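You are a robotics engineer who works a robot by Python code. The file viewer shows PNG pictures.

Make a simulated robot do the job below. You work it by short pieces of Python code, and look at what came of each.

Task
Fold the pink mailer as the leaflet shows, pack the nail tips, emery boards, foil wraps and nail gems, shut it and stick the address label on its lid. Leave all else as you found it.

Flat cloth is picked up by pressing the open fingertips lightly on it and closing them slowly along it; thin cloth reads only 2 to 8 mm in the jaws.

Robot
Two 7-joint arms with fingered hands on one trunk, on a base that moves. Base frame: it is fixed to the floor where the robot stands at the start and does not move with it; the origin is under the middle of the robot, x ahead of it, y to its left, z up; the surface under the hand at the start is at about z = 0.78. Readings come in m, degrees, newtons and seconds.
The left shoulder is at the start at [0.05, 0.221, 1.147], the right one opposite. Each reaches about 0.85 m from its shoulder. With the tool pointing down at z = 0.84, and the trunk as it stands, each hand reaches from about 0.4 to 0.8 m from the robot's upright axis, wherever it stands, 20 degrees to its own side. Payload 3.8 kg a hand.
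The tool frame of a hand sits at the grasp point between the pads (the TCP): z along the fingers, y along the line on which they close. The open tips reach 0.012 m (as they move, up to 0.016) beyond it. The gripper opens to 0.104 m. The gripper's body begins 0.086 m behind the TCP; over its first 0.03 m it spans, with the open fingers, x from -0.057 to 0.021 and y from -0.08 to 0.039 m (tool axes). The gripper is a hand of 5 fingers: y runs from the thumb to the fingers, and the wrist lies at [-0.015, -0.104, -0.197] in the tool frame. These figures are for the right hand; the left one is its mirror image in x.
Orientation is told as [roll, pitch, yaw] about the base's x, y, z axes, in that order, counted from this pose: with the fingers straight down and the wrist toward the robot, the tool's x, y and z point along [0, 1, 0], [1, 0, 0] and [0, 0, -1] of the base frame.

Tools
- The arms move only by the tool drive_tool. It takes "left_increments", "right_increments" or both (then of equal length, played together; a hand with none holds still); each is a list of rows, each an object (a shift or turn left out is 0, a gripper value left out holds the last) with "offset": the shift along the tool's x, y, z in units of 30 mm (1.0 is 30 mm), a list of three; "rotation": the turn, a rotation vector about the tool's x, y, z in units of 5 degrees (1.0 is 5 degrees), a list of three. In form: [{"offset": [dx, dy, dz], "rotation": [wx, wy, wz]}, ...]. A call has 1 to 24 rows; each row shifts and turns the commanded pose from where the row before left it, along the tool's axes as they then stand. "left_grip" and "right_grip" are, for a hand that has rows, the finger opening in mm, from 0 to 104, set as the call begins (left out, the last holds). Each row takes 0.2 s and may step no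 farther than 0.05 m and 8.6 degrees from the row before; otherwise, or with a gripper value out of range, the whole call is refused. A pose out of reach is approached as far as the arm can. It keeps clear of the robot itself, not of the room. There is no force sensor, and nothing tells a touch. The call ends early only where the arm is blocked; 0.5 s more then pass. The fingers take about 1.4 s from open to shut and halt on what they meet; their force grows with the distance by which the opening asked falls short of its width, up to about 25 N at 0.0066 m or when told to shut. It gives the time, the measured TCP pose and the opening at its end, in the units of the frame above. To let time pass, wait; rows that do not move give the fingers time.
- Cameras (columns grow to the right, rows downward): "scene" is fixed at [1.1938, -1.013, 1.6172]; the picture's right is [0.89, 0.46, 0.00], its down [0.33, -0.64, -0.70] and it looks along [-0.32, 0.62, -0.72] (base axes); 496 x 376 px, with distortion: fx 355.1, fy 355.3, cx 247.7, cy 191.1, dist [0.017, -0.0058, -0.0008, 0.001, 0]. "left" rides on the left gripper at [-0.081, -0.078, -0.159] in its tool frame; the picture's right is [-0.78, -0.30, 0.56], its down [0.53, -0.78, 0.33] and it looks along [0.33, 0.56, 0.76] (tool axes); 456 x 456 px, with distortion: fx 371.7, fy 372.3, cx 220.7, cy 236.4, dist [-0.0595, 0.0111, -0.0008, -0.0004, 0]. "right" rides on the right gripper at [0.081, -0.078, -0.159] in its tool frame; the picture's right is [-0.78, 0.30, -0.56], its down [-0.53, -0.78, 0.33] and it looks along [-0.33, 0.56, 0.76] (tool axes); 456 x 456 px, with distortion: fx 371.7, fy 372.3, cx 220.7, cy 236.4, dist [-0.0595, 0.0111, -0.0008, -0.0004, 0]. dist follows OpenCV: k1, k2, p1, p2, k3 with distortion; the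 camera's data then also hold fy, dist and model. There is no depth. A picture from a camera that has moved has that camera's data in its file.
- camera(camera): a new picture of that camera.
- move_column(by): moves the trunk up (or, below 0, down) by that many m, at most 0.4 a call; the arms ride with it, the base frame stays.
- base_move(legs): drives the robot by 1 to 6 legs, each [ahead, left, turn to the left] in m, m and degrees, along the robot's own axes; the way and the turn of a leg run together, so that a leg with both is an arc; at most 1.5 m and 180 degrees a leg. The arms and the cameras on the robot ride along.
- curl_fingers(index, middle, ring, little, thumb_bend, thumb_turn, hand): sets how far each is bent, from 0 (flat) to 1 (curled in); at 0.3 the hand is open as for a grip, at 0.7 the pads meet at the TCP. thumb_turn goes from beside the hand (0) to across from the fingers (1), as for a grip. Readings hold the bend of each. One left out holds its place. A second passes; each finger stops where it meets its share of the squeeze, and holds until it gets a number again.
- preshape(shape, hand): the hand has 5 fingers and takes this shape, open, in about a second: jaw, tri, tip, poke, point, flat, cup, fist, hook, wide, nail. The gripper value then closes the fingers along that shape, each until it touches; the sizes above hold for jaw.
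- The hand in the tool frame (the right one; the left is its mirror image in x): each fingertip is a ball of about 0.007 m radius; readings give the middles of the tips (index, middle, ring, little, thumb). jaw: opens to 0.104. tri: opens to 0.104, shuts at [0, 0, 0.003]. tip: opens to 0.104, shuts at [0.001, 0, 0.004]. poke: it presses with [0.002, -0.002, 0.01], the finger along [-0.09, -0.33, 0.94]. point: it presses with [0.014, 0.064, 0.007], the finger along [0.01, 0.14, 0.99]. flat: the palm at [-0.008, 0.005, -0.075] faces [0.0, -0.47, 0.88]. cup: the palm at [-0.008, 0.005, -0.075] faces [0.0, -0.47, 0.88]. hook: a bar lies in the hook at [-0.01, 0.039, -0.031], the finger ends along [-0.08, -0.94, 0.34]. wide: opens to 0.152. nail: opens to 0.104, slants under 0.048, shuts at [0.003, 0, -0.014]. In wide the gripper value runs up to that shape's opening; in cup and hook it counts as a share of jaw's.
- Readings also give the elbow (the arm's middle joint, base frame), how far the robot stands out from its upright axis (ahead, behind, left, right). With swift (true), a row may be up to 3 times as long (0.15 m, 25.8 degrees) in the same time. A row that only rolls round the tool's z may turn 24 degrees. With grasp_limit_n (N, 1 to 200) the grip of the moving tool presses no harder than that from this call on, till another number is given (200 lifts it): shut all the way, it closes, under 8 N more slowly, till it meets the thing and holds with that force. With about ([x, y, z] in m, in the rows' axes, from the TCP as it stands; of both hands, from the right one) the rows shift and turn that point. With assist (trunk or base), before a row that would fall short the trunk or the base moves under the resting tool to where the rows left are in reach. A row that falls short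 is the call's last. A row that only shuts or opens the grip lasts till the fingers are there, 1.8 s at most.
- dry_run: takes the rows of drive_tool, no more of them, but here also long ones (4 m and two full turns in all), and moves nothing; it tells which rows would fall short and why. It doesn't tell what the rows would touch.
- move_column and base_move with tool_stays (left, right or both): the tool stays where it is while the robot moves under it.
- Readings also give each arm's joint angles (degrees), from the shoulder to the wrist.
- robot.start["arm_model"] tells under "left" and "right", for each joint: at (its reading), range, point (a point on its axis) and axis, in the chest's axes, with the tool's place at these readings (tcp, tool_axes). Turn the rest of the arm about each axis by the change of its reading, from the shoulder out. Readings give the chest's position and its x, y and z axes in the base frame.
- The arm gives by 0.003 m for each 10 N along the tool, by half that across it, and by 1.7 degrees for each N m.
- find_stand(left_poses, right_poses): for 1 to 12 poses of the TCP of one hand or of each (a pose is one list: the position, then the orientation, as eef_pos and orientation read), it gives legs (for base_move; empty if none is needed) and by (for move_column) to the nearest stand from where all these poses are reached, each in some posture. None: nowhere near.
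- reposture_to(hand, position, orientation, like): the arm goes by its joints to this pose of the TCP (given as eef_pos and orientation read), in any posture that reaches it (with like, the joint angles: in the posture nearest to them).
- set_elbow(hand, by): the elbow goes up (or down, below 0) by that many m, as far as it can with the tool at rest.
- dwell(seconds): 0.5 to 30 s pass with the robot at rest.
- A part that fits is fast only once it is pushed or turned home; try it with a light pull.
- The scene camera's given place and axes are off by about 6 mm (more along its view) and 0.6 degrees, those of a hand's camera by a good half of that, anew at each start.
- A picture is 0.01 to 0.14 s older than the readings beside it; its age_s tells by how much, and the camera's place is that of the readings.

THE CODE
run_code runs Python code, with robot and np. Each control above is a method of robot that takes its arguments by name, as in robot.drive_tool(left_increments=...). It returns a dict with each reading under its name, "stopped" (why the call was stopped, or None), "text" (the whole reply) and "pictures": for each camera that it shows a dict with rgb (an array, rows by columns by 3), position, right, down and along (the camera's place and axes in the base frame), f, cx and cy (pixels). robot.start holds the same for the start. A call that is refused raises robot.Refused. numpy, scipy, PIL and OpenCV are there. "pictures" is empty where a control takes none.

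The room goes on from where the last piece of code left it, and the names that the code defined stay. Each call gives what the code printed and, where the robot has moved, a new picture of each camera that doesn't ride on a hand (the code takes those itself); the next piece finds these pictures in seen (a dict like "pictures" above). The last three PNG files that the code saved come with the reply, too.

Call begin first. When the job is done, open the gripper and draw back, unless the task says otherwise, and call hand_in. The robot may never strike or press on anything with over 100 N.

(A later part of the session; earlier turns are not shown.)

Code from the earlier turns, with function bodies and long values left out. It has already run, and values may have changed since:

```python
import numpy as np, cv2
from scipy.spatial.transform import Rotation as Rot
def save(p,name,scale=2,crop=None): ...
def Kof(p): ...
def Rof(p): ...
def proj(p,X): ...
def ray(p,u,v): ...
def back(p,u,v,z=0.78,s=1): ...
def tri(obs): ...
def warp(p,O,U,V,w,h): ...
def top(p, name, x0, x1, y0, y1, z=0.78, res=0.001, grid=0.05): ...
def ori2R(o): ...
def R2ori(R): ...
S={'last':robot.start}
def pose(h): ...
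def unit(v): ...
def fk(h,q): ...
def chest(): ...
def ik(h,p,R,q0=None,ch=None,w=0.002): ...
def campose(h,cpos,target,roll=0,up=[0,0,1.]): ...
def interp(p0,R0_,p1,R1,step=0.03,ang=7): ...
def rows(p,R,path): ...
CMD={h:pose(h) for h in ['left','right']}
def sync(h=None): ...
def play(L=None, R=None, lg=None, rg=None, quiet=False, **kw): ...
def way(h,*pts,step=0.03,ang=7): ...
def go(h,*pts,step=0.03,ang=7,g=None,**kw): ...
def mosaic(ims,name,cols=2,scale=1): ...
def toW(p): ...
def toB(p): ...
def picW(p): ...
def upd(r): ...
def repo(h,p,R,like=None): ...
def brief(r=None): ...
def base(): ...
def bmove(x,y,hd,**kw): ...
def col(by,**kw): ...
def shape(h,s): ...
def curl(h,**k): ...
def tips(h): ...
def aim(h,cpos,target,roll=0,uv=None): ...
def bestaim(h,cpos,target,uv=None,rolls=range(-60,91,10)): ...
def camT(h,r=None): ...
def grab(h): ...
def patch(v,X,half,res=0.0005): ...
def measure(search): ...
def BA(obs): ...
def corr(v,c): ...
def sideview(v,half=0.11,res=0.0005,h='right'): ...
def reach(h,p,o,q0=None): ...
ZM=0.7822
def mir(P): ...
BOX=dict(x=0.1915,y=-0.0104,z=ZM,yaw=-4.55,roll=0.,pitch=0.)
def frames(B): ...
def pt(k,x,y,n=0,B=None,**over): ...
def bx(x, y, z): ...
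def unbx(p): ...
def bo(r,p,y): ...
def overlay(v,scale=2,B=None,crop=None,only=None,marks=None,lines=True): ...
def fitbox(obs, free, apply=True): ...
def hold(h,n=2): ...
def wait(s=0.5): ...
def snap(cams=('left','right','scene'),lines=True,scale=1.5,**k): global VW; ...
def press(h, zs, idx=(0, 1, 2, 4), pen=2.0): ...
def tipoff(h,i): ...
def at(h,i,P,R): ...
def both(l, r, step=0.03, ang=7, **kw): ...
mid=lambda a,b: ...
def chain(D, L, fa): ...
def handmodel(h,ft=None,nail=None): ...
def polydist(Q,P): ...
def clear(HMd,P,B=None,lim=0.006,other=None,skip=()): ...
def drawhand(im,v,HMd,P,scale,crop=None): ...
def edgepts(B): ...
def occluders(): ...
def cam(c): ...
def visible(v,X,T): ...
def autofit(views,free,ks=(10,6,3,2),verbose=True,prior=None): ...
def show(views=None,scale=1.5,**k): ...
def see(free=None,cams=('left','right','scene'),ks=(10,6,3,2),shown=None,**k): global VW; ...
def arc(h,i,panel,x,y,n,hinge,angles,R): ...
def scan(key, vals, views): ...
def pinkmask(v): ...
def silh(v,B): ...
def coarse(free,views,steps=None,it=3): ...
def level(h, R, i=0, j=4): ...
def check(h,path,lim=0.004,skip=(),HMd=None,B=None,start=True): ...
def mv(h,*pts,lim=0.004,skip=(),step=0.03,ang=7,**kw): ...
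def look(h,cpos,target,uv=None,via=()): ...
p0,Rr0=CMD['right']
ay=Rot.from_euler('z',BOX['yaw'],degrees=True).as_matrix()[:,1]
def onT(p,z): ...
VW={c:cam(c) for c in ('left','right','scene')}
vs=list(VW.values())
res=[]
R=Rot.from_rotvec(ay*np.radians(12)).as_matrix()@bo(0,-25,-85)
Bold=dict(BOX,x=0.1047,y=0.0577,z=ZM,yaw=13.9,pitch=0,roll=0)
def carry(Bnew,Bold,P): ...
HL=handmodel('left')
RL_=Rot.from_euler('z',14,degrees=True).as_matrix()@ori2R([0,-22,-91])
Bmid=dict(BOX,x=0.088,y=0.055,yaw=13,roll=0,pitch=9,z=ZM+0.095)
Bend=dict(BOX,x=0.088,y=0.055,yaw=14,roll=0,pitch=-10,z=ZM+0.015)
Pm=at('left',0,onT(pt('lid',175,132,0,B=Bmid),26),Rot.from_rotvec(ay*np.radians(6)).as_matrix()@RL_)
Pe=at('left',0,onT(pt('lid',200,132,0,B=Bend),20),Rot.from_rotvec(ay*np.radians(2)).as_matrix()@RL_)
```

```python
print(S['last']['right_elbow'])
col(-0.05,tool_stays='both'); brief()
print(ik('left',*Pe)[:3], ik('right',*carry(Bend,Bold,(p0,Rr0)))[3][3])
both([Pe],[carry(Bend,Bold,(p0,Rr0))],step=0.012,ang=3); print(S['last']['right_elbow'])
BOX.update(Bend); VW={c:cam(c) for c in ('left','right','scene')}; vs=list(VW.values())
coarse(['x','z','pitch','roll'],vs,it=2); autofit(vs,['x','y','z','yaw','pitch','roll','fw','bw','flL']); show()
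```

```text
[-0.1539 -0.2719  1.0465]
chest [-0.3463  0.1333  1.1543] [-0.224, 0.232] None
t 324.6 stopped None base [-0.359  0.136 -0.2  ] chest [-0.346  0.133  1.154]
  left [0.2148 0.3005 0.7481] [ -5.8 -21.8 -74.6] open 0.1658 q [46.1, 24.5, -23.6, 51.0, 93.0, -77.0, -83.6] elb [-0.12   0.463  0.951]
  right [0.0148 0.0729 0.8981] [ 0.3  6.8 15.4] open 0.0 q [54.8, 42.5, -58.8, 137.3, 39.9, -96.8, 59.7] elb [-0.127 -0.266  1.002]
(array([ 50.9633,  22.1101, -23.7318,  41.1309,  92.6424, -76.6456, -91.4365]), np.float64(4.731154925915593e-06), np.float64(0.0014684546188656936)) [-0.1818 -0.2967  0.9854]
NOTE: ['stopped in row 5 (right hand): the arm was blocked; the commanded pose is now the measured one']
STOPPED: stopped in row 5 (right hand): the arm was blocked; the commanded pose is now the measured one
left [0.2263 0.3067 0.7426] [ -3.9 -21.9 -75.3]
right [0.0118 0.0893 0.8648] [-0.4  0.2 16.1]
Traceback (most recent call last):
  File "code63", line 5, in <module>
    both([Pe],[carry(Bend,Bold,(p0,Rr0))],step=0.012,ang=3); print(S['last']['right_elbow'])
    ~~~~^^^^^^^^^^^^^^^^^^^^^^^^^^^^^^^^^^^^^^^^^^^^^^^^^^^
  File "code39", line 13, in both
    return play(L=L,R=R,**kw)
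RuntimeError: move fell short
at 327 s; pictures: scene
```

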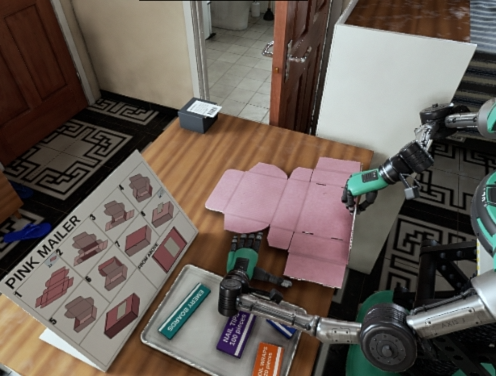

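```python
brief(); print([l for l in S['last']['text'].split('\n') if not l.startswith(('left_','right_'))])
save(cam('scene'),'sc.png',2.2)
```

```text
t 326.8 stopped stopped in row 5 (right hand): the arm was blocked; the commanded pose is now the measured one base [-0.358  0.136  0.   ] chest [-0.346  0.134  1.153]
  left [0.2263 0.3067 0.7426] [ -3.9 -21.9 -75.3] open 0.1658 q [48.4, 23.2, -23.5, 46.2, 92.5, -76.7, -87.4] elb [-0.112  0.46   0.962]
  right [0.0118 0.0893 0.8648] [-0.4  0.2 16.1] open 0.0 q [49.3, 43.0, -65.2, 139.3, 24.5, -91.1, 62.0] elb [-0.143 -0.266  0.981]
['time_s: 326.8', "left joints allow a turn about the tool's z of: [10.0, -210.0]", "right joints allow a turn about the tool's z of: [30.0, -240.0]", 'trunk travel left (down, up): [-0.226, 0.23]', 'robot x, y, heading: [1.5348, -0.318, -177.1]', 'stands out: [0.664, 0.39, 0.4, 0.462]', 'chest position: [1.5227, -0.3167, 1.1528]', 'chest axes: [[-0.9888, -0.051, -0.1404], [0.0515, -0.9987, -0.0003], [-0.1402, -0.0075, 0.9901]]', 'stopped in row 5 (right hand): the arm was blocked; the commanded pose is now the measured one']
at 327 s; pictures: sc.png
```

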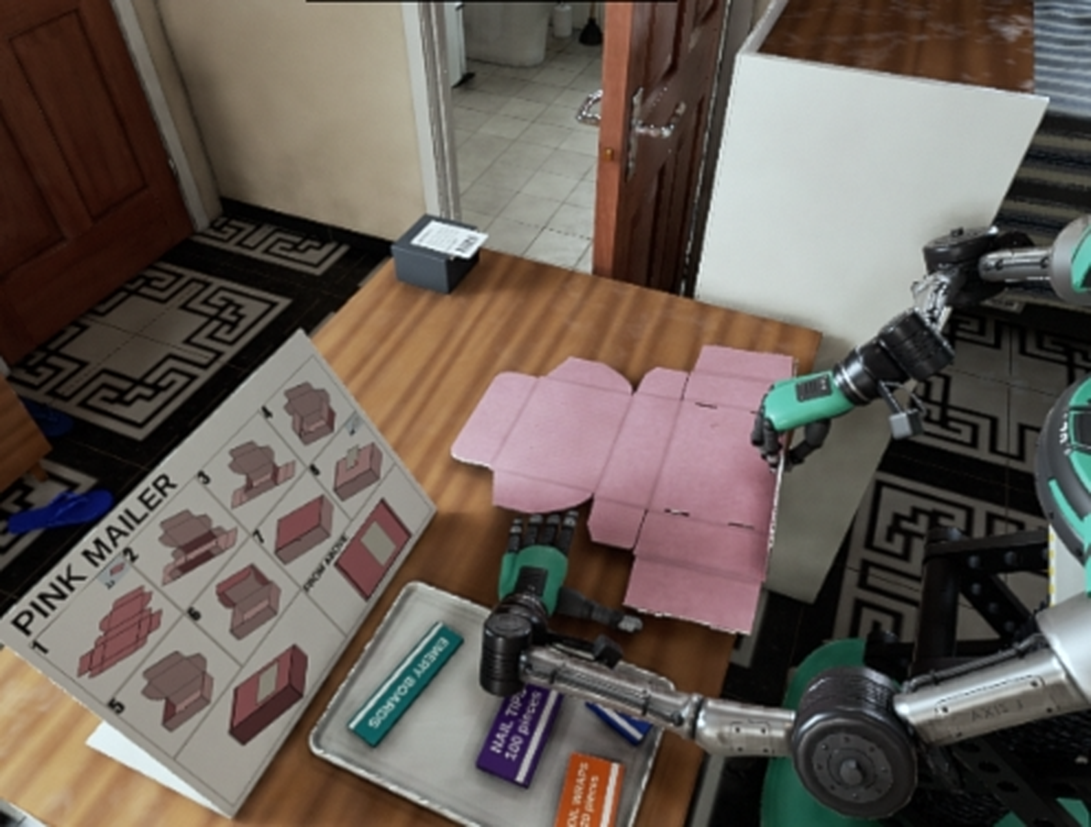

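```python
r=upd(robot.base_move(legs=[[0.,0.07,0.]],tool_stays='both')); sync(); brief()
r=upd(robot.base_move(legs=[[0.,0.,-10.]],tool_stays='both')); sync(); brief()
def elbgap(e=None):
    e=np.array(S['last']['right_elbow'] if e is None else e)
    return float(np.linalg.norm([max(0,-0.16-e[0]),max(0,e[1]+0.33),max(0,e[2]-1.2)])-0.068)
_play=globals().get('_play',play)
def play(L=None,R=None,lg=None,rg=None,quiet=False,**kw):
    if not R: return _play(L=L,lg=lg,rg=rg,quiet=quiet,**kw)
    if L:
        n=max(len(L),len(R)); L=list(L)+[L[-1]]*(n-len(L)); R=list(R)+[R[-1]]*(n-len(R))
    i=0
    while i<len(R):
        # rows are played in stretches short enough that the elbow cannot reach the cabinet unseen
        g=elbgap(); j=i; a=CMD['right']; d=0; wr=lambda P:P[0]+P[1]@[-0.015,-0.104,-0.197]
        while j<len(R) and j-i<24:
            d+=np.linalg.norm(wr(R[j])-wr(a)); a=R[j]
            if j>i and d>max(0.02,1.5*g): break
            j+=1
        r=_play(L=L[i:j] if L else None,R=R[i:j],lg=lg,rg=rg,quiet=quiet or j<len(R),**kw); i=j
        if elbgap()<0.025:
            keep=dict(CMD); upd(robot.set_elbow(hand='right',by=-0.04)); print('elbow lowered, gap',round(elbgap(),3))
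            if elbgap()<0.015: raise RuntimeError('right elbow near the cabinet')
    return r
print(elbgap())
```

```text
t 328.8 stopped None base [-0.359  0.187  0.   ] chest [-0.347  0.184  1.153]
  left [0.2276 0.3051 0.7433] [ -3.9 -21.9 -75.3] open 0.1658 q [46.7, 19.8, -25.1, 51.1, 89.8, -72.5, -82.5] elb [-0.117  0.494  0.946]
  right [0.0105 0.0885 0.8654] [-0.4  0.1 16.1] open 0.0 q [45.8, 56.4, -59.9, 143.8, 29.3, -82.8, 59.6] elb [-0.185 -0.263  1.014]
t 330.9 stopped None base [-0.361  0.183 -9.9  ] chest [-0.347  0.182  1.152]
  left [0.2278 0.3048 0.7436] [ -3.6 -21.7 -75.3] open 0.1658 q [33.1, 31.7, -15.8, 65.9, 93.2, -70.0, -77.9] elb [-0.115  0.515  0.932]
  right [0.0105 0.0887 0.8658] [ 0.   0.2 16. ] open 0.0 q [50.2, 43.0, -63.6, 136.2, 30.1, -83.9, 51.8] elb [-0.214 -0.245  0.985]
0.03298533215655565
at 331 s; pictures: scene
```

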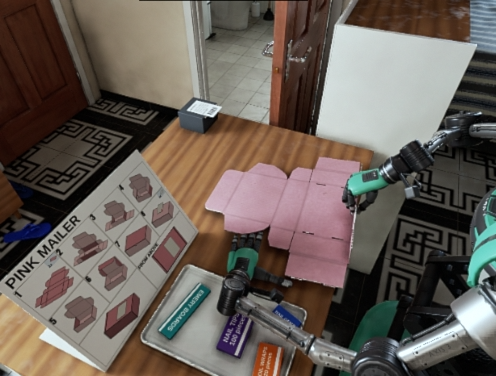

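```python
r=upd(robot.base_move(legs=[[-0.03,0.025,-5.]],tool_stays='both')); sync(); brief(); print(elbgap())
both([Pe],[carry(Bend,Bold,(p0,Rr0))],step=0.012,ang=3); print(S['last']['right_elbow'],elbgap())
BOX.update(Bend); VW={c:cam(c) for c in ('left','right','scene')}; vs=list(VW.values())
coarse(['x','z','pitch','roll'],vs,it=2); autofit(vs,['x','y','z','yaw','pitch','roll','fw','bw','flL']); show()
```

```text
t 332.4 stopped None base [ -0.381   0.212 -15.3  ] chest [-0.371  0.214  1.154]
  left [0.227  0.3065 0.7433] [ -3.8 -21.7 -75.3] open 0.1658 q [32.9, 32.6, -14.0, 64.6, 93.1, -68.1, -76.8] elb [-0.113  0.526  0.931]
  right [0.0109 0.0881 0.8663] [-0.1  0.  16.1] open 0.0 q [52.7, 40.9, -62.5, 129.2, 34.9, -78.8, 43.9] elb [-0.26  -0.224  0.99 ]
0.07810570822773183
left at [0.2379 0.3088 0.7406] err mm [ 0.4 -1.  -0.9] deg 0.2 open 0.1658
right at [0.0066 0.0724 0.828 ] err mm [-0.1  1.6 -1.5] deg 0.2 open 0.0
[-0.3083 -0.2405  0.9831] 0.10517621539762281
fit {'x': 0.0857, 'y': 0.046, 'z': 0.7853, 'yaw': 7.3, 'pitch': -5.2, 'roll': 0.4, 'fw': 98.8, 'bw': 0.5, 'flL': 1.4} med px 0.51 n 709 {'fw': 27, 'bw': 0, 'flL': 47}
at 334 s; pictures: scene, hands.png, sc.png
```

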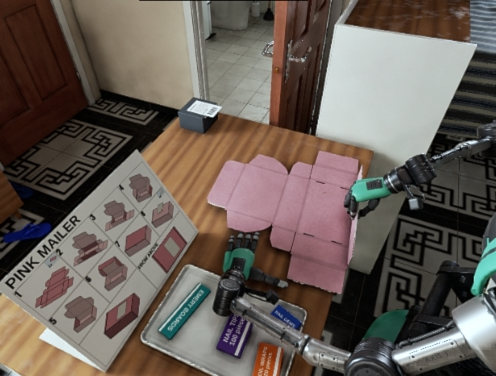

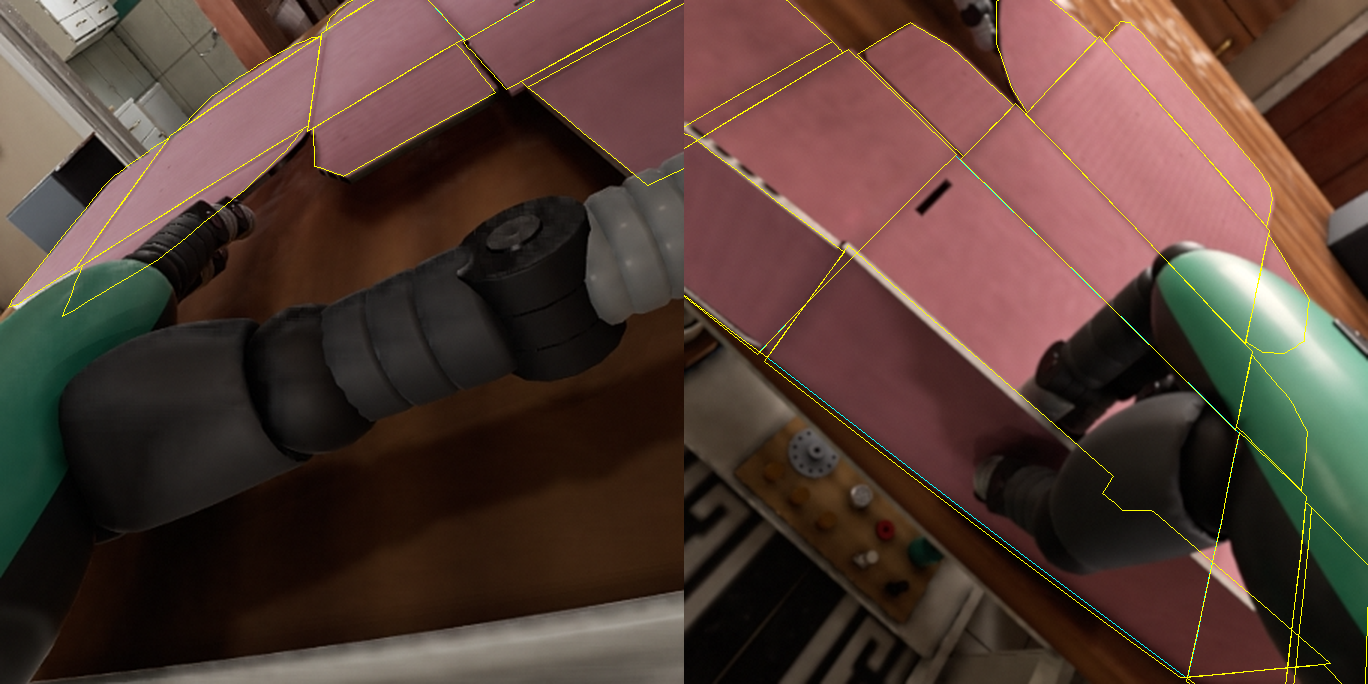

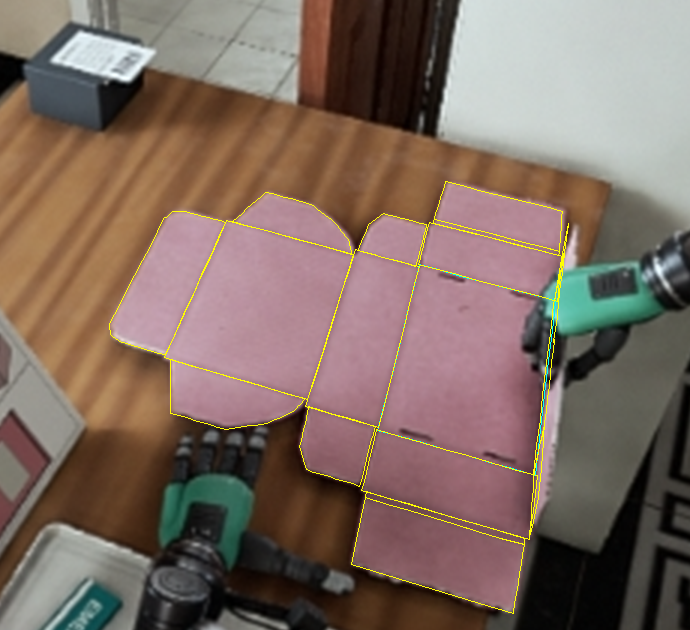

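```python
print(unbx(tips('left')),unbx(tips('right')))
RL_=bo(0,-22,-90)
Pn=at('left',0,bx(200,133,20),RL_); print(ik('left',*Pn)[:3],Pn[0]-CMD['left'][0])
go('left',Pn,step=0.008)
VW={c:cam(c) for c in ('left','right','scene')}; vs=list(VW.values()); BOX['fw']=92
autofit(vs,['x','y','z','yaw','pitch','roll','fw','flL']); show({k:VW[k] for k in ('left','scene')}); print(unbx(tips('left')),unbx(tips('right')))
```

```text
[[184.3 161.6  19.1]
 [206.1 153.   11.5]
 [227.  165.   17.3]
 [247.6 190.   19.4]
 [ 72.5 304.   29.6]] [[-72.1  43.   44.3]
 [-70.5  25.9  43.1]
 [-70.    9.2  49.7]
 [-70.6  -5.   60.5]
 [-83.4  36.4  44.3]]
(array([ 48.0649,  25.4504, -17.819 ,  43.1218,  91.265 , -72.697 , -90.1244]), np.float64(8.520028634862053e-06), np.float64(0.0027507353400408508)) [ 0.0299 -0.0265  0.0004]
left at [0.2676 0.2833 0.7423] err mm [0.1 0.  0.5] deg 0.2 open 0.1652
fit {'x': 0.0825, 'y': 0.0401, 'z': 0.7859, 'yaw': 0.9, 'pitch': -5.8, 'roll': 1.0, 'fw': 96.3, 'flL': -18.9} med px 0.47 n 672 {'fw': 36, 'flL': 39}
[[185.9 159.4  19.7]
 [209.9 152.   13.4]
 [230.5 162.3  20.7]
 [250.6 189.5  23.1]
 [ 73.6 301.1  27.5]] [[-72.4  40.6  43.4]
 [-71.6  22.9  44.7]
 [-67.5   7.7  48.3]
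 [-66.2  -7.2  60.5]
 [-83.8  32.4  44.5]]
at 335 s; pictures: scene, hands.png, sc.png
```

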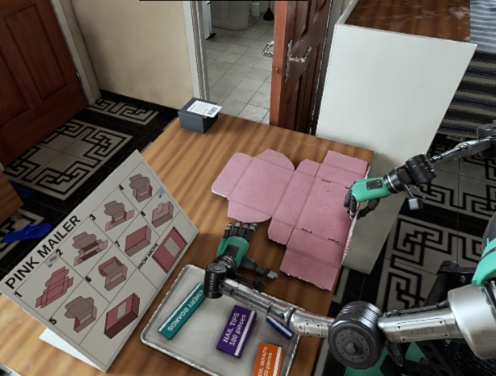

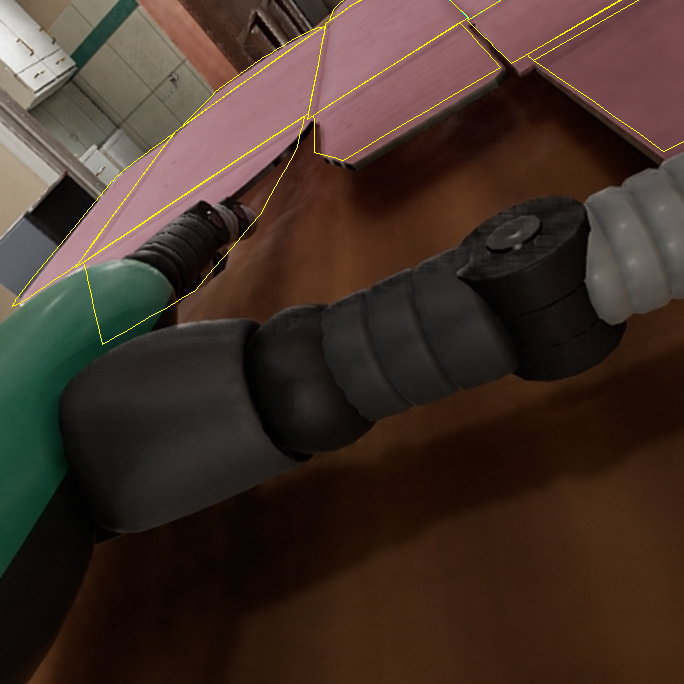

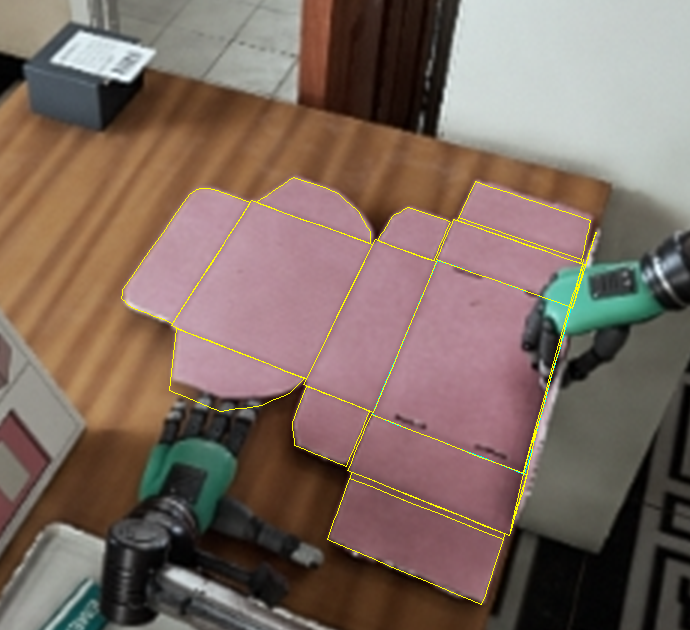

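```python
go('right',(p0+[0.0,0.005,0.09],Rot.from_rotvec(ay*np.radians(5)).as_matrix()@Rr0),(p0+[0.02,0.015,0.205],Rot.from_euler('z',6,degrees=True).as_matrix()@Rot.from_rotvec(ay*np.radians(16)).as_matrix()@Rr0),step=0.014,ang=3); print(elbgap())
BOX.update(x=0.1,y=0.055,z=0.95,yaw=6,pitch=27,roll=0,flL=0,bw=0,fw=90)
VW={c:cam(c) for c in ('left','right','scene')}; vs=list(VW.values())
coarse(['yaw','x','y','z','pitch'],vs,it=2); autofit(vs,['x','y','z','yaw','pitch','roll','fw']); show({k:VW[k] for k in ('scene',)})
ay=Rot.from_euler('z',BOX['yaw'],degrees=True).as_matrix()[:,1]; HL=handmodel('left')
res=[]
for xf in (150,165,180):
  for pit in (-28,-34):
    for rl in (12,20):
      for z in (40,46,52,58):
        R=Rot.from_rotvec(ay*np.radians(rl)).as_matrix()@bo(0,pit,-88)
        m=20
        for y in (160,115):
            P=at('left',0,onT(pt('lid',xf,y,0),z),R); c=clear(HL,P,lim=0.02); m=min([m]+list(c.values()))
        res.append((m,xf,pit,rl,z,round(ik('left',*P)[1],4) if m>4 else None,min(c,key=c.get) if c else ''))
res.sort(key=lambda a:-a[0]); print(*res[:14],sep='\n')
```

```text
right at [0.0505 0.091  1.0316] err mm [ 0.5  0.8 -0.5] deg 0.4 open 0.0
0.08650699452945526
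fit {'x': 0.099, 'y': 0.0685, 'z': 0.9499, 'yaw': 12.4, 'pitch': 26.9, 'roll': 2.9, 'fw': 93.0} med px 0.47 n 567 {'fw': 40}
(12.2, 150, -28, 20, 52, np.float64(0.0), 'l1-flL')
(10.2, 150, -28, 20, 46, np.float64(0.0), 'wrist-tray')
(10.2, 165, -28, 20, 46, np.float64(0.0), 'wrist-tray')
(10.0, 150, -28, 12, 46, np.float64(0.0), 'l1-flL')
(8.9, 150, -28, 12, 40, np.float64(0.0), 'wrist-tray')
(8.9, 165, -28, 12, 40, np.float64(0.0), 'wrist-tray')
(6.9, 150, -28, 20, 58, np.float64(0.0), 'l1-flL')
(6.1, 165, -28, 20, 52, np.float64(0.0), 'l1-flL')
(5.4, 180, -28, 20, 46, np.float64(0.0), 'l1-flL')
(4.9, 150, -34, 12, 58, np.float64(0.0), 'l1-flL')
(4.7, 150, -28, 12, 52, np.float64(0.0), 'l1-flL')
(4.2, 150, -28, 20, 40, np.float64(0.0), 'wrist-tray')
(4.2, 165, -28, 20, 40, np.float64(0.0), 'wrist-tray')
(4.2, 180, -28, 20, 40, np.float64(0.0), 'wrist-tray')
at 339 s; pictures: scene, sc.png
```

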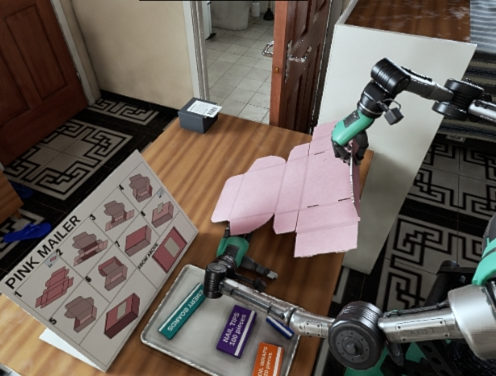

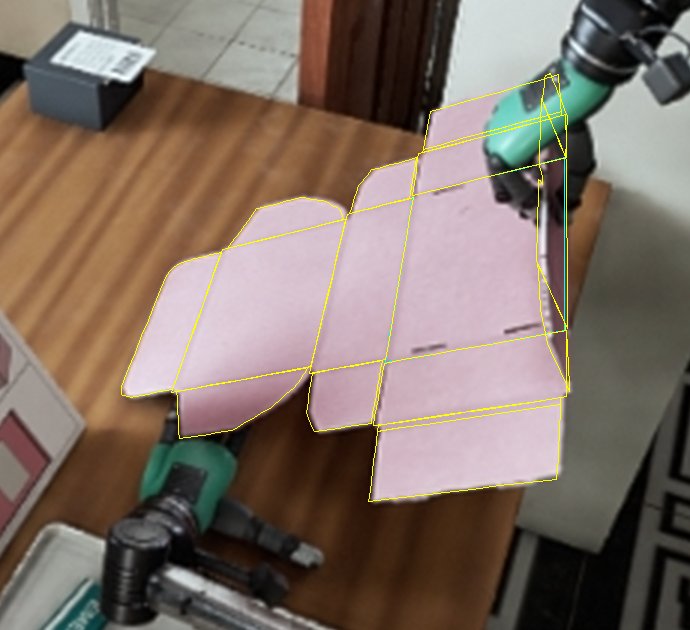

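```python
R=Rot.from_rotvec(ay*np.radians(20)).as_matrix()@bo(0,-28,-88); P1=at('left',0,onT(pt('lid',165,112,0),46),R)
print(check('left',[P1],lim=0.006)); go('left',P1,step=0.012,ang=4)
VW={c:cam(c) for c in ('left','right','scene')}; autofit(list(VW.values()),['x','y','z','yaw','pitch','roll','fw'])
Bnow=dict(BOX); Pr_now=CMD['right']
Bmid=dict(BOX,x=0.095,y=0.068,yaw=13,roll=0,pitch=9,z=ZM+0.095)
Bend=dict(BOX,x=0.095,y=0.068,yaw=13,roll=0,pitch=-11,z=ZM+0.017)
RL_=Rot.from_euler('z',13,degrees=True).as_matrix()@ori2R([0,-30,-90])
Pm=at('left',0,onT(pt('lid',185,115,0,B=Bmid),45),Rot.from_rotvec(ay*np.radians(8)).as_matrix()@RL_); Pe=at('left',0,onT(pt('lid',195,118,0,B=Bend),44),Rot.from_rotvec(ay*np.radians(-6)).as_matrix()@RL_)
print(clear(HL,Pm,Bmid,lim=0.012),clear(HL,Pe,Bend,lim=0.012),ik('left',*Pe)[:3]); print(carry(Bend,Bnow,Pr_now)[0],R2ori(carry(Bend,Bnow,Pr_now)[1]),carry(Bend,Bold,(p0,Rr0))[0])
```

```text
{'r1-flL': (-0.4, '1/7'), 'palm-flL': (-2.4, '1/7'), 'r2-flL': (5.9, '1/7'), 'l2-flL': (-8.1, '1/7'), 'l3-flL': (1.0, '1/7'), 'l1-flL': (-9.1, '1/7'), 'm1-flL': (3.2, '1/7')}
left at [0.1901 0.2786 0.7603] err mm [-0.7  0.  -0.5] deg 0.1 open 0.1657
fit {'x': 0.0994, 'y': 0.0675, 'z': 0.9502, 'yaw': 12.7, 'pitch': 27.0, 'roll': 1.8, 'fw': 92.9} med px 0.47 n 625 {'fw': 35}
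{'r3-lid': 12.0, 'i2-lid': 10.3, 'm2-lid': 8.5, 'i3-lid': 11.3, 'm3-lid': 9.5, 'r1-flL': -5.2, 'palm-flL': 11.8, 'r3-flL': 5.1, 'r2-flL': -2.9, 'l2-flL': -8.2, 'i1-flL': -10.3, 'l3-flL': 1.2, 'i2-flL': -9.3, 'm2-flL': -4.7, 'l1-flL': -9.2, 'i3-flL': 1.6, 'm1-flL': -7.6, 'm3-flL': 6.7, 'wrist-tray': 8.0} {'r3-lid': 7.5, 'i2-lid': 10.6, 'm2-lid': 4.9, 'i3-lid': 6.0, 'm3-lid': 4.5, 'r1-flL': -10.3, 'r3-flL': -1.2, 'r2-flL': -9.3, 'l2-flL': -9.5, 'i1-flL': -1.0, 'l3-flL': -2.8, 'i2-flL': -8.8, 'm2-flL': -8.5, 'l1-flL': -7.6, 'i3-flL': -7.8, 'm1-flL': -6.9, 'm3-flL': -1.7, 't3-table': 11.7} (array([ 33.7852,  28.5928,  -8.4803,  60.0076,  96.5438, -67.0452, -91.5441]), np.float64(3.9452002561483816e-06), np.float64(0.001496748817490081))
[0.0051 0.0828 0.8361] [ -7.1848 -17.2983  22.3665] [0.0135 0.085  0.8302]
at 341 s; pictures: scene
```

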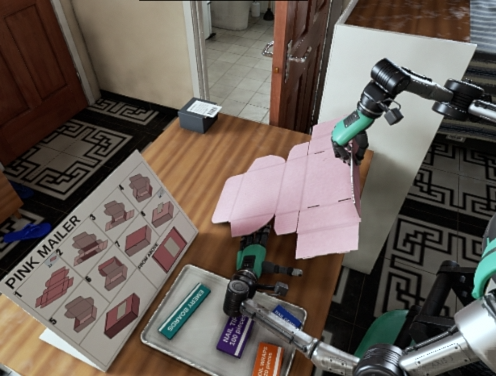

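```python
Pe=at('left',0,onT(pt('lid',195,118,0,B=Bend),40),RL_); Pm=at('left',0,onT(pt('lid',185,115,0,B=Bmid),42),Rot.from_rotvec(ay*np.radians(8)).as_matrix()@RL_)
Rz=lambda a:Rot.from_euler('z',a,degrees=True).as_matrix()
both([Pm,Pe],[(np.array([0.035,0.087,0.93]),Rz(20)@ori2R([0,10,0])),(np.array([0.011,0.085,0.833]),Rz(19)@ori2R([0,-9,0]))],step=0.012,ang=3); print(elbgap())
BOX.update(Bend); VW={c:cam(c) for c in ('left','right','scene')}; vs=list(VW.values())
coarse(['yaw','x','y','z','pitch','roll'],vs,it=2); autofit(vs,['x','y','z','yaw','pitch','roll','fw']); show(); print(unbx(tips('left')),unbx(tips('right')))
```

```text
left at [0.2505 0.2976 0.752 ] err mm [0.5 0.  0.8] deg 0.1 open 0.1656
right at [0.0093 0.0855 0.8343] err mm [-1.7  0.5  1.3] deg 0.2 open 0.0
0.08728891885704484
fit {'x': 0.0945, 'y': 0.0698, 'z': 0.7961, 'yaw': 10.9, 'pitch': -11.2, 'roll': 2.3, 'fw': 97.1} med px 0.50 n 722 {'fw': 27}
[[186.4 123.   40.3]
 [210.  112.6  38.2]
 [231.3 122.6  41.5]
 [253.4 148.3  40.4]
 [ 85.7 272.6  26. ]] [[-77.6  38.1  50.4]
 [-76.6  21.4  49.2]
 [-76.7   4.9  56.2]
 [-76.1 -10.6  67. ]
 [-89.4  30.   49.2]]
at 347 s; pictures: scene, hands.png, sc.png
```

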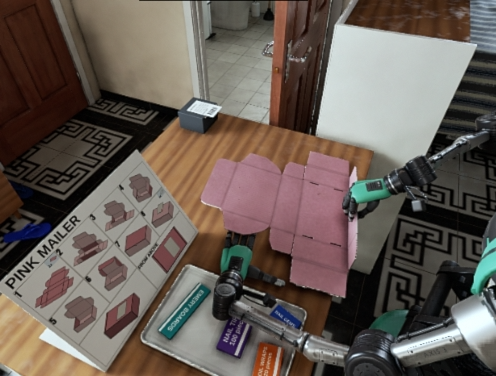

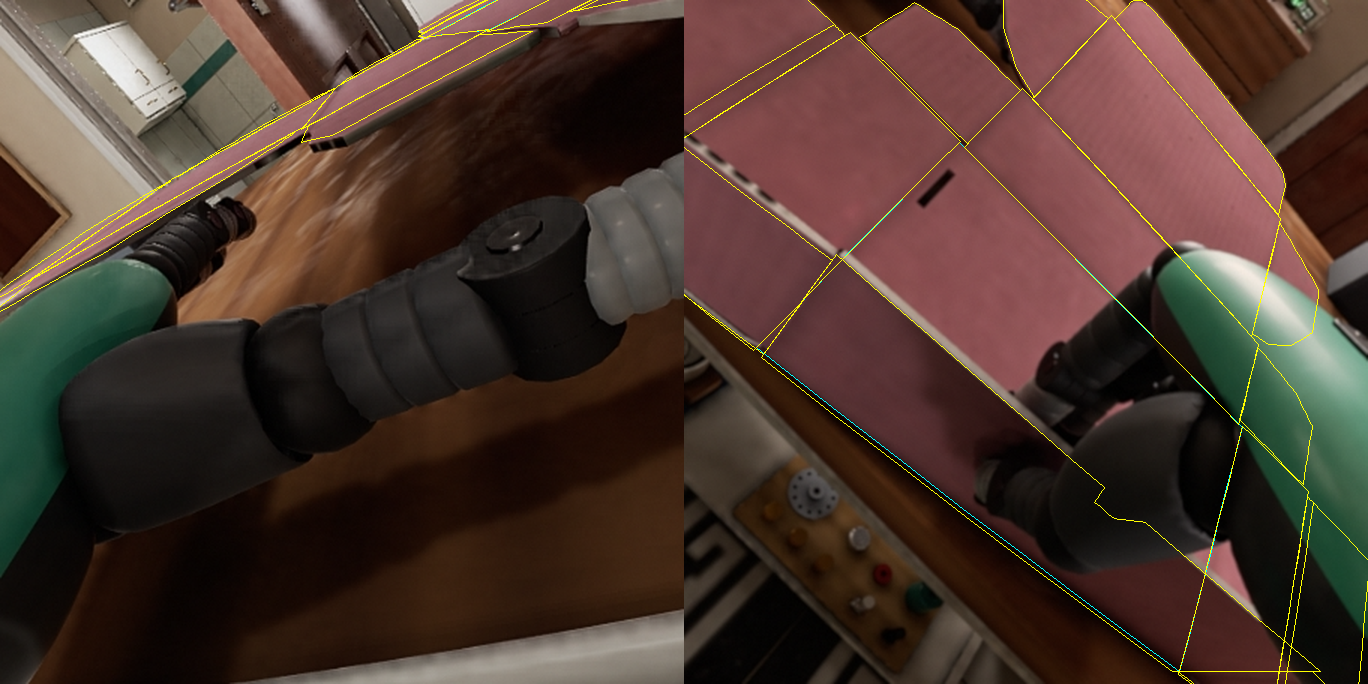

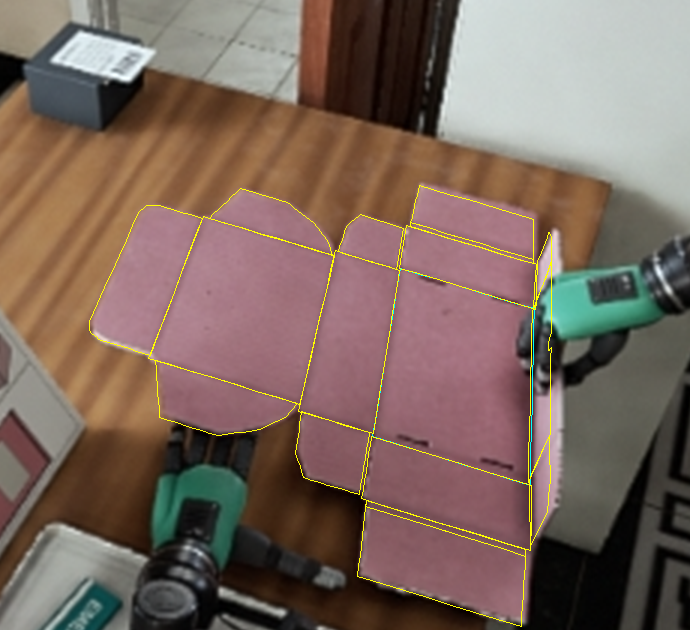

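```python
play(R=hold('right',2),rg=58,quiet=True); wait(0.6)
VW={c:cam(c) for c in ('left','right','scene')}; vs=list(VW.values()); autofit(vs,['x','y','z','yaw','pitch','roll','fw'])
print(S['last']['right_fingertips'])
xf=pt('base',-76,0,0); BOXt=dict(BOX); 
BOX.update(pitch=0,roll=0,z=ZM,x=xf[0]+0.076*np.cos(np.radians(BOX['yaw'])),y=xf[1]+0.076*np.sin(np.radians(BOX['yaw'])),bw=25,fw=94)
RR_=bo(0,0,0); PA=at('right',4,bx(-92,55,32),RR_); print(check('right',[PA],B=BOXt))
go('right',PA,step=0.01); go('right',at('right',4,bx(-88,55,16),RR_),step=0.005); press('right',3,idx=(0,1),pen=5)
print(unbx(tips('right')))
VW={c:cam(c) for c in ('left','right','scene')}; vs=list(VW.values()); coarse(['bw','flL'],vs,it=2); autofit(vs,['x','y','z','yaw','pitch','roll','fw','bw','lid','flL']); show()
```

```text
fit {'x': 0.0933, 'y': 0.0688, 'z': 0.7982, 'yaw': 10.9, 'pitch': -8.2, 'roll': 4.5, 'fw': 101.9} med px 0.55 n 718 {'fw': 33}
[[0.006, 0.0356, 0.0038], [-0.0108, 0.0367, 0.0034], [-0.0275, 0.0374, -0.0002], [-0.0419, 0.0376, -0.0121], [0.0007, -0.0367, 0.0034]]
{'i3-base': (3.4, '4/4')}
right at [0.0299 0.1137 0.8153] err mm [ 0.4  1.9 -0.8] deg 0.4 open 0.0572
right at [0.0327 0.1146 0.8028] err mm [-0.7  2.   2.7] deg 0.8 open 0.0569
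right pressed: err mm [1.9 1.2 7.5] tips z [10.2 11.8 15.  26.9 10.1]
[[-14.2  61.   10.2]
 [-12.6  44.7  11.8]
 [-11.8  27.6  15. ]
 [-11.8  13.2  26.9]
 [-85.9  55.8  10.1]]
fit {'x': 0.0951, 'y': 0.0671, 'z': 0.7784, 'yaw': 10.6, 'pitch': -3.2, 'roll': -0.3, 'fw': 99.4, 'bw': 15.8, 'lid': 4.2, 'flL': 16.2} med px 0.39 n 669 {'fw': 29, 'bw': 0, 'lid': 0, 'flL': 49}
at 353 s; pictures: scene, hands.png, sc.png
```

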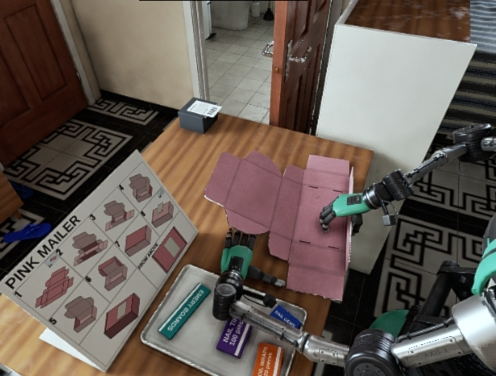

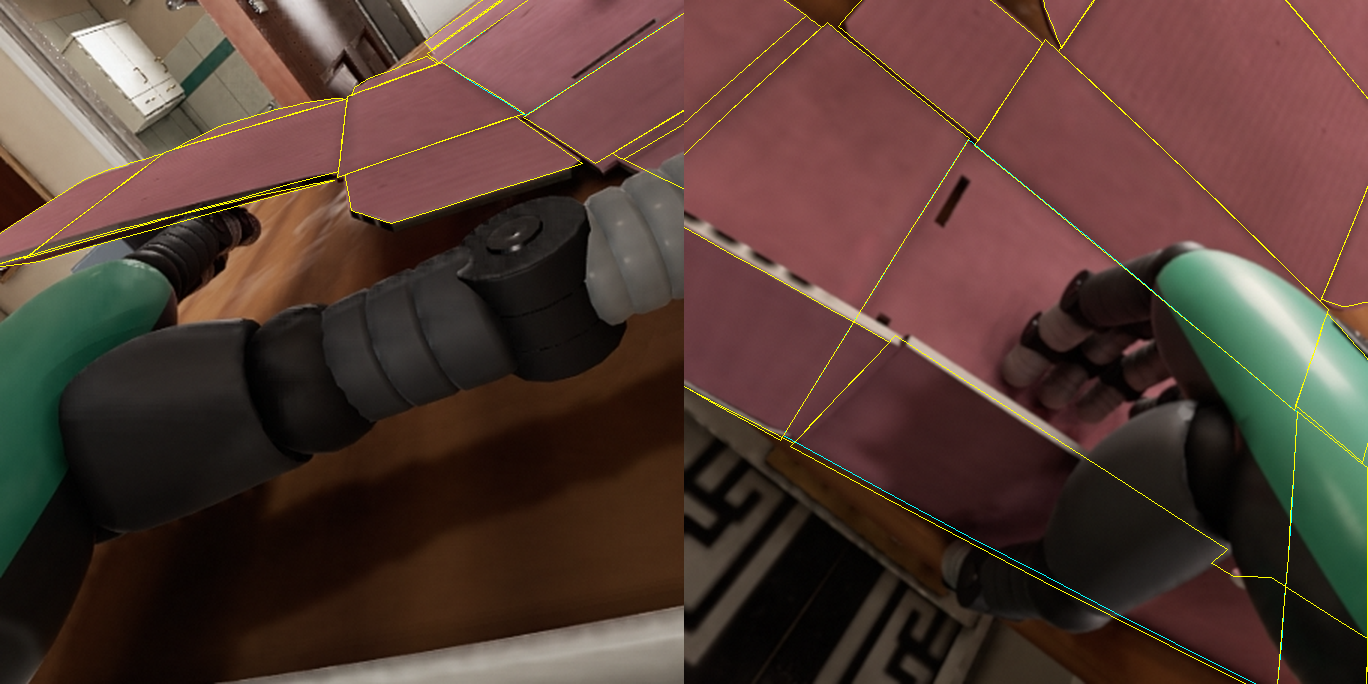

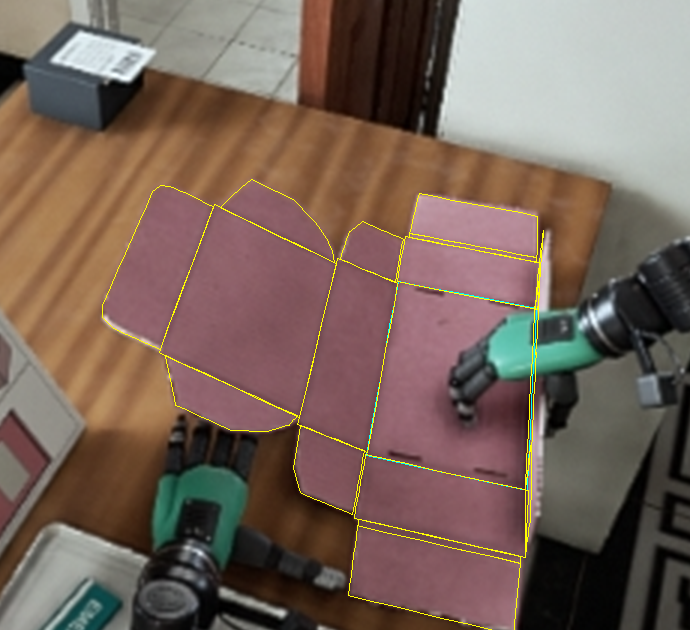

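```python
BOX.update(z=ZM,pitch=0,roll=0,fw=95,bw=19)
def polar(a,r,y): return bx(76.5+r*np.cos(np.radians(a)),y,1.5+r*np.sin(np.radians(a)))
path=[]
for a,r,y,pit,yw in [(25,115,120,-31,-90),(32,113,115,-33,-90),(39,111,108,-35,-90),(46,108,102,-37,-91),(53,106,98,-38,-92),(60,104,98,-38,-93)]:
    path.append(at('left',0,polar(a,r,y),bo(0,pit,yw)))
print([round(ik('left',*P)[1],4) for P in path]); print(check('left',path,skip=('flL','lid','bw','eBL')))
go('left',*path,step=0.008)
BOX.update(bw=60,lid=10,flL=5); VW={c:cam(c) for c in ('left','right','scene')}; vs=list(VW.values()); coarse(['bw','lid','flL'],vs,it=2); autofit(vs,['x','y','yaw','bw','lid','flL']); show(); print(unbx(tips('right')),pose('right')[0]-CMD['right'][0])
```

```text
[np.float64(0.0), np.float64(0.0), np.float64(0.0), np.float64(0.0), np.float64(0.0), np.float64(0.0)]
{}
left at [0.2075 0.2477 0.7976] err mm [ 0.7 -0.9  1. ] deg 0.5 open 0.1664
fit {'x': 0.0945, 'y': 0.0658, 'yaw': 9.3, 'bw': 62.7, 'lid': 6.0, 'flL': 6.0} med px 0.45 n 727 {'bw': 0, 'lid': 0, 'flL': 51}
[[-13.1  63.3  10. ]
 [-13.   46.8  10.2]
 [-11.5  30.1  14.3]
 [-11.2  15.7  26.2]
 [-86.2  56.4   9.1]] [0.003  0.0011 0.0066]
at 356 s; pictures: scene, hands.png, sc.png
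```

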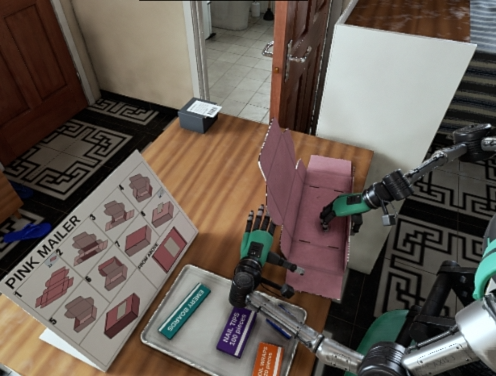

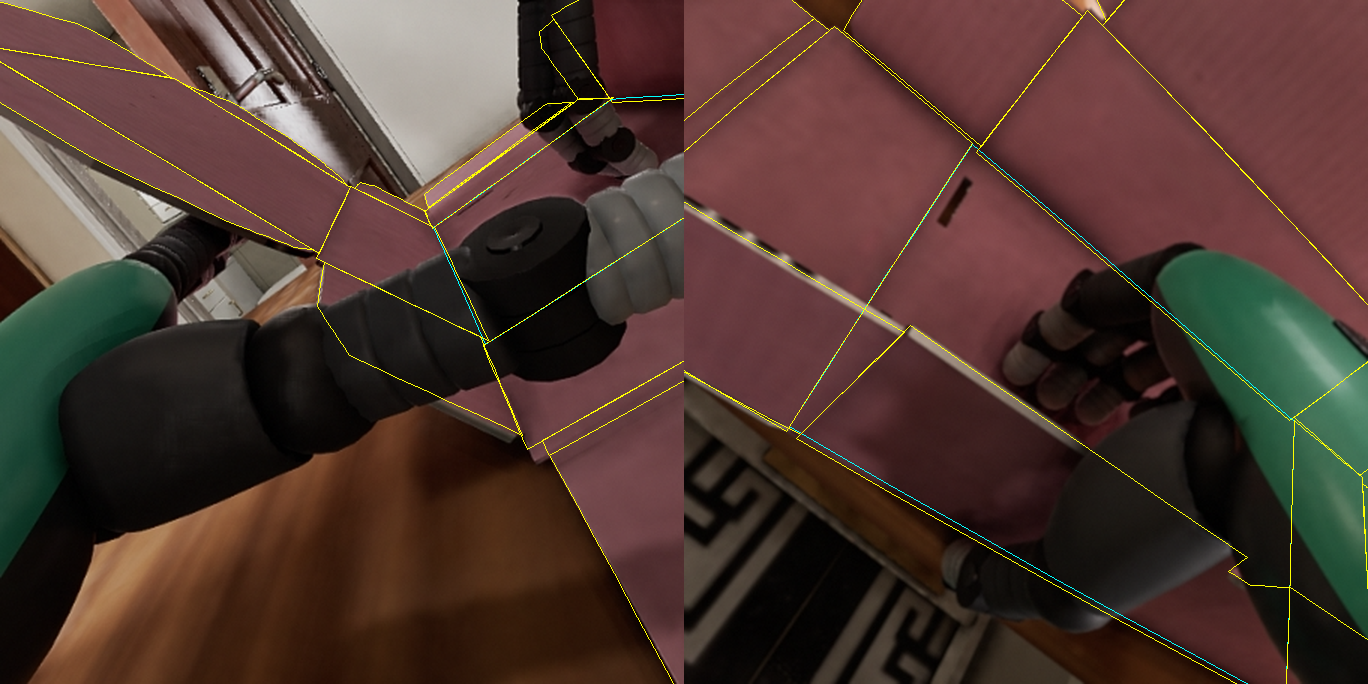

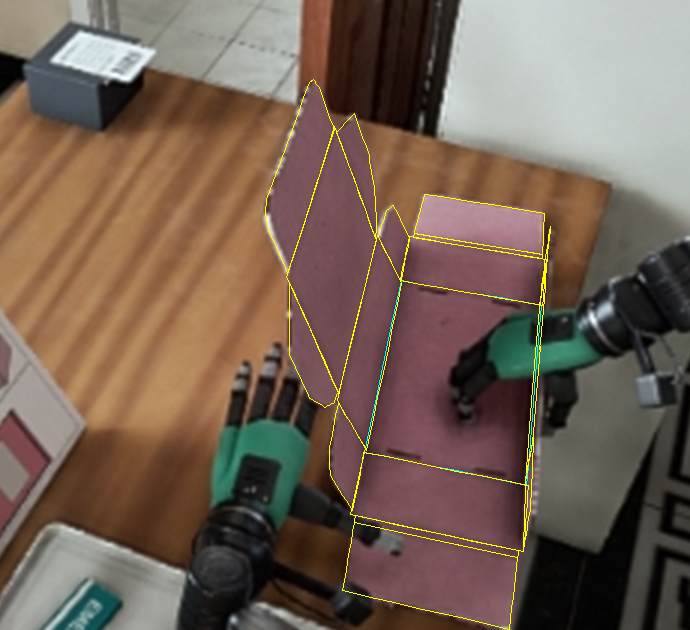

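```python
path=[at('left',0,polar(a,100,96),bo(0,-36,-94)) for a in (68,76,84,92,100)]
print([round(ik('left',*P)[1],4) for P in path]); print(check('left',path,skip=('flL','lid','bw','eBL')))
go('left',*path,step=0.008)
BOX.update(bw=102); VW={c:cam(c) for c in ('left','right','scene')}; vs=list(VW.values()); coarse(['bw','lid','flL'],vs,it=2); autofit(vs,['x','y','yaw','bw','lid','flL']); show(); print(unbx(tips('right')),unbx(tips('left')))
for a in (115,120,125,130): print(a,clear(handmodel('right'),pose('right'),dict(BOX,bw=a),lim=0.015,skip=('base','table','fw')))
```

```text
[np.float64(0.0), np.float64(0.0), np.float64(0.0), np.float64(0.0), np.float64(0.0)]
{}
left at [0.1399 0.2361 0.8051] err mm [-0.7  2.3  0.6] deg 0.3 open 0.1665
fit {'x': 0.0929, 'y': 0.0681, 'yaw': 9.4, 'bw': 99.6, 'lid': 10.1, 'flL': 5.3} med px 0.52 n 665 {'bw': 0, 'lid': 0, 'flL': 47}
[[-12.3  60.9  10.2]
 [-12.2  44.4  10.3]
 [-10.8  27.7  14.4]
 [-10.6  13.2  26.2]
 [-85.4  54.3   9.3]] [[ 60.6  95.8 100.6]
 [ 79.6  82.7  96.8]
 [102.   90.7 101.7]
 [126.5 113.8  98. ]
 [-27.7 252.4  70.5]]
115 {}
120 {'m1-lid': 9.6, 'palm-lid': 7.6, 'i1-lid': 14.7, 'r1-lid': 13.9, 'wrist-tuck': 14.5}
125 {'r1-lid': 2.1, 'palm-lid': -4.0, 'wrist-lid': 10.0, 'i1-lid': 3.2, 'l1-lid': 5.5, 'm1-lid': -2.0, 'wrist-tuck': -10.2}
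130 {'m1-bw': 14.6, 'r1-lid': -9.7, 'palm-lid': -13.3, 'wrist-lid': -4.3, 'r2-lid': 10.6, 'l2-lid': 9.4, 'i1-lid': -8.3, 't1-lid': 13.3, 'm2-lid': 10.9, 'l1-lid': -6.8, 'm1-lid': -10.4, 'wrist-tuck': -34.2, 'palm-tuck': 0.2, 'cam-tuck': 8.6}
at 358 s; pictures: scene, hands.png, sc.png
```

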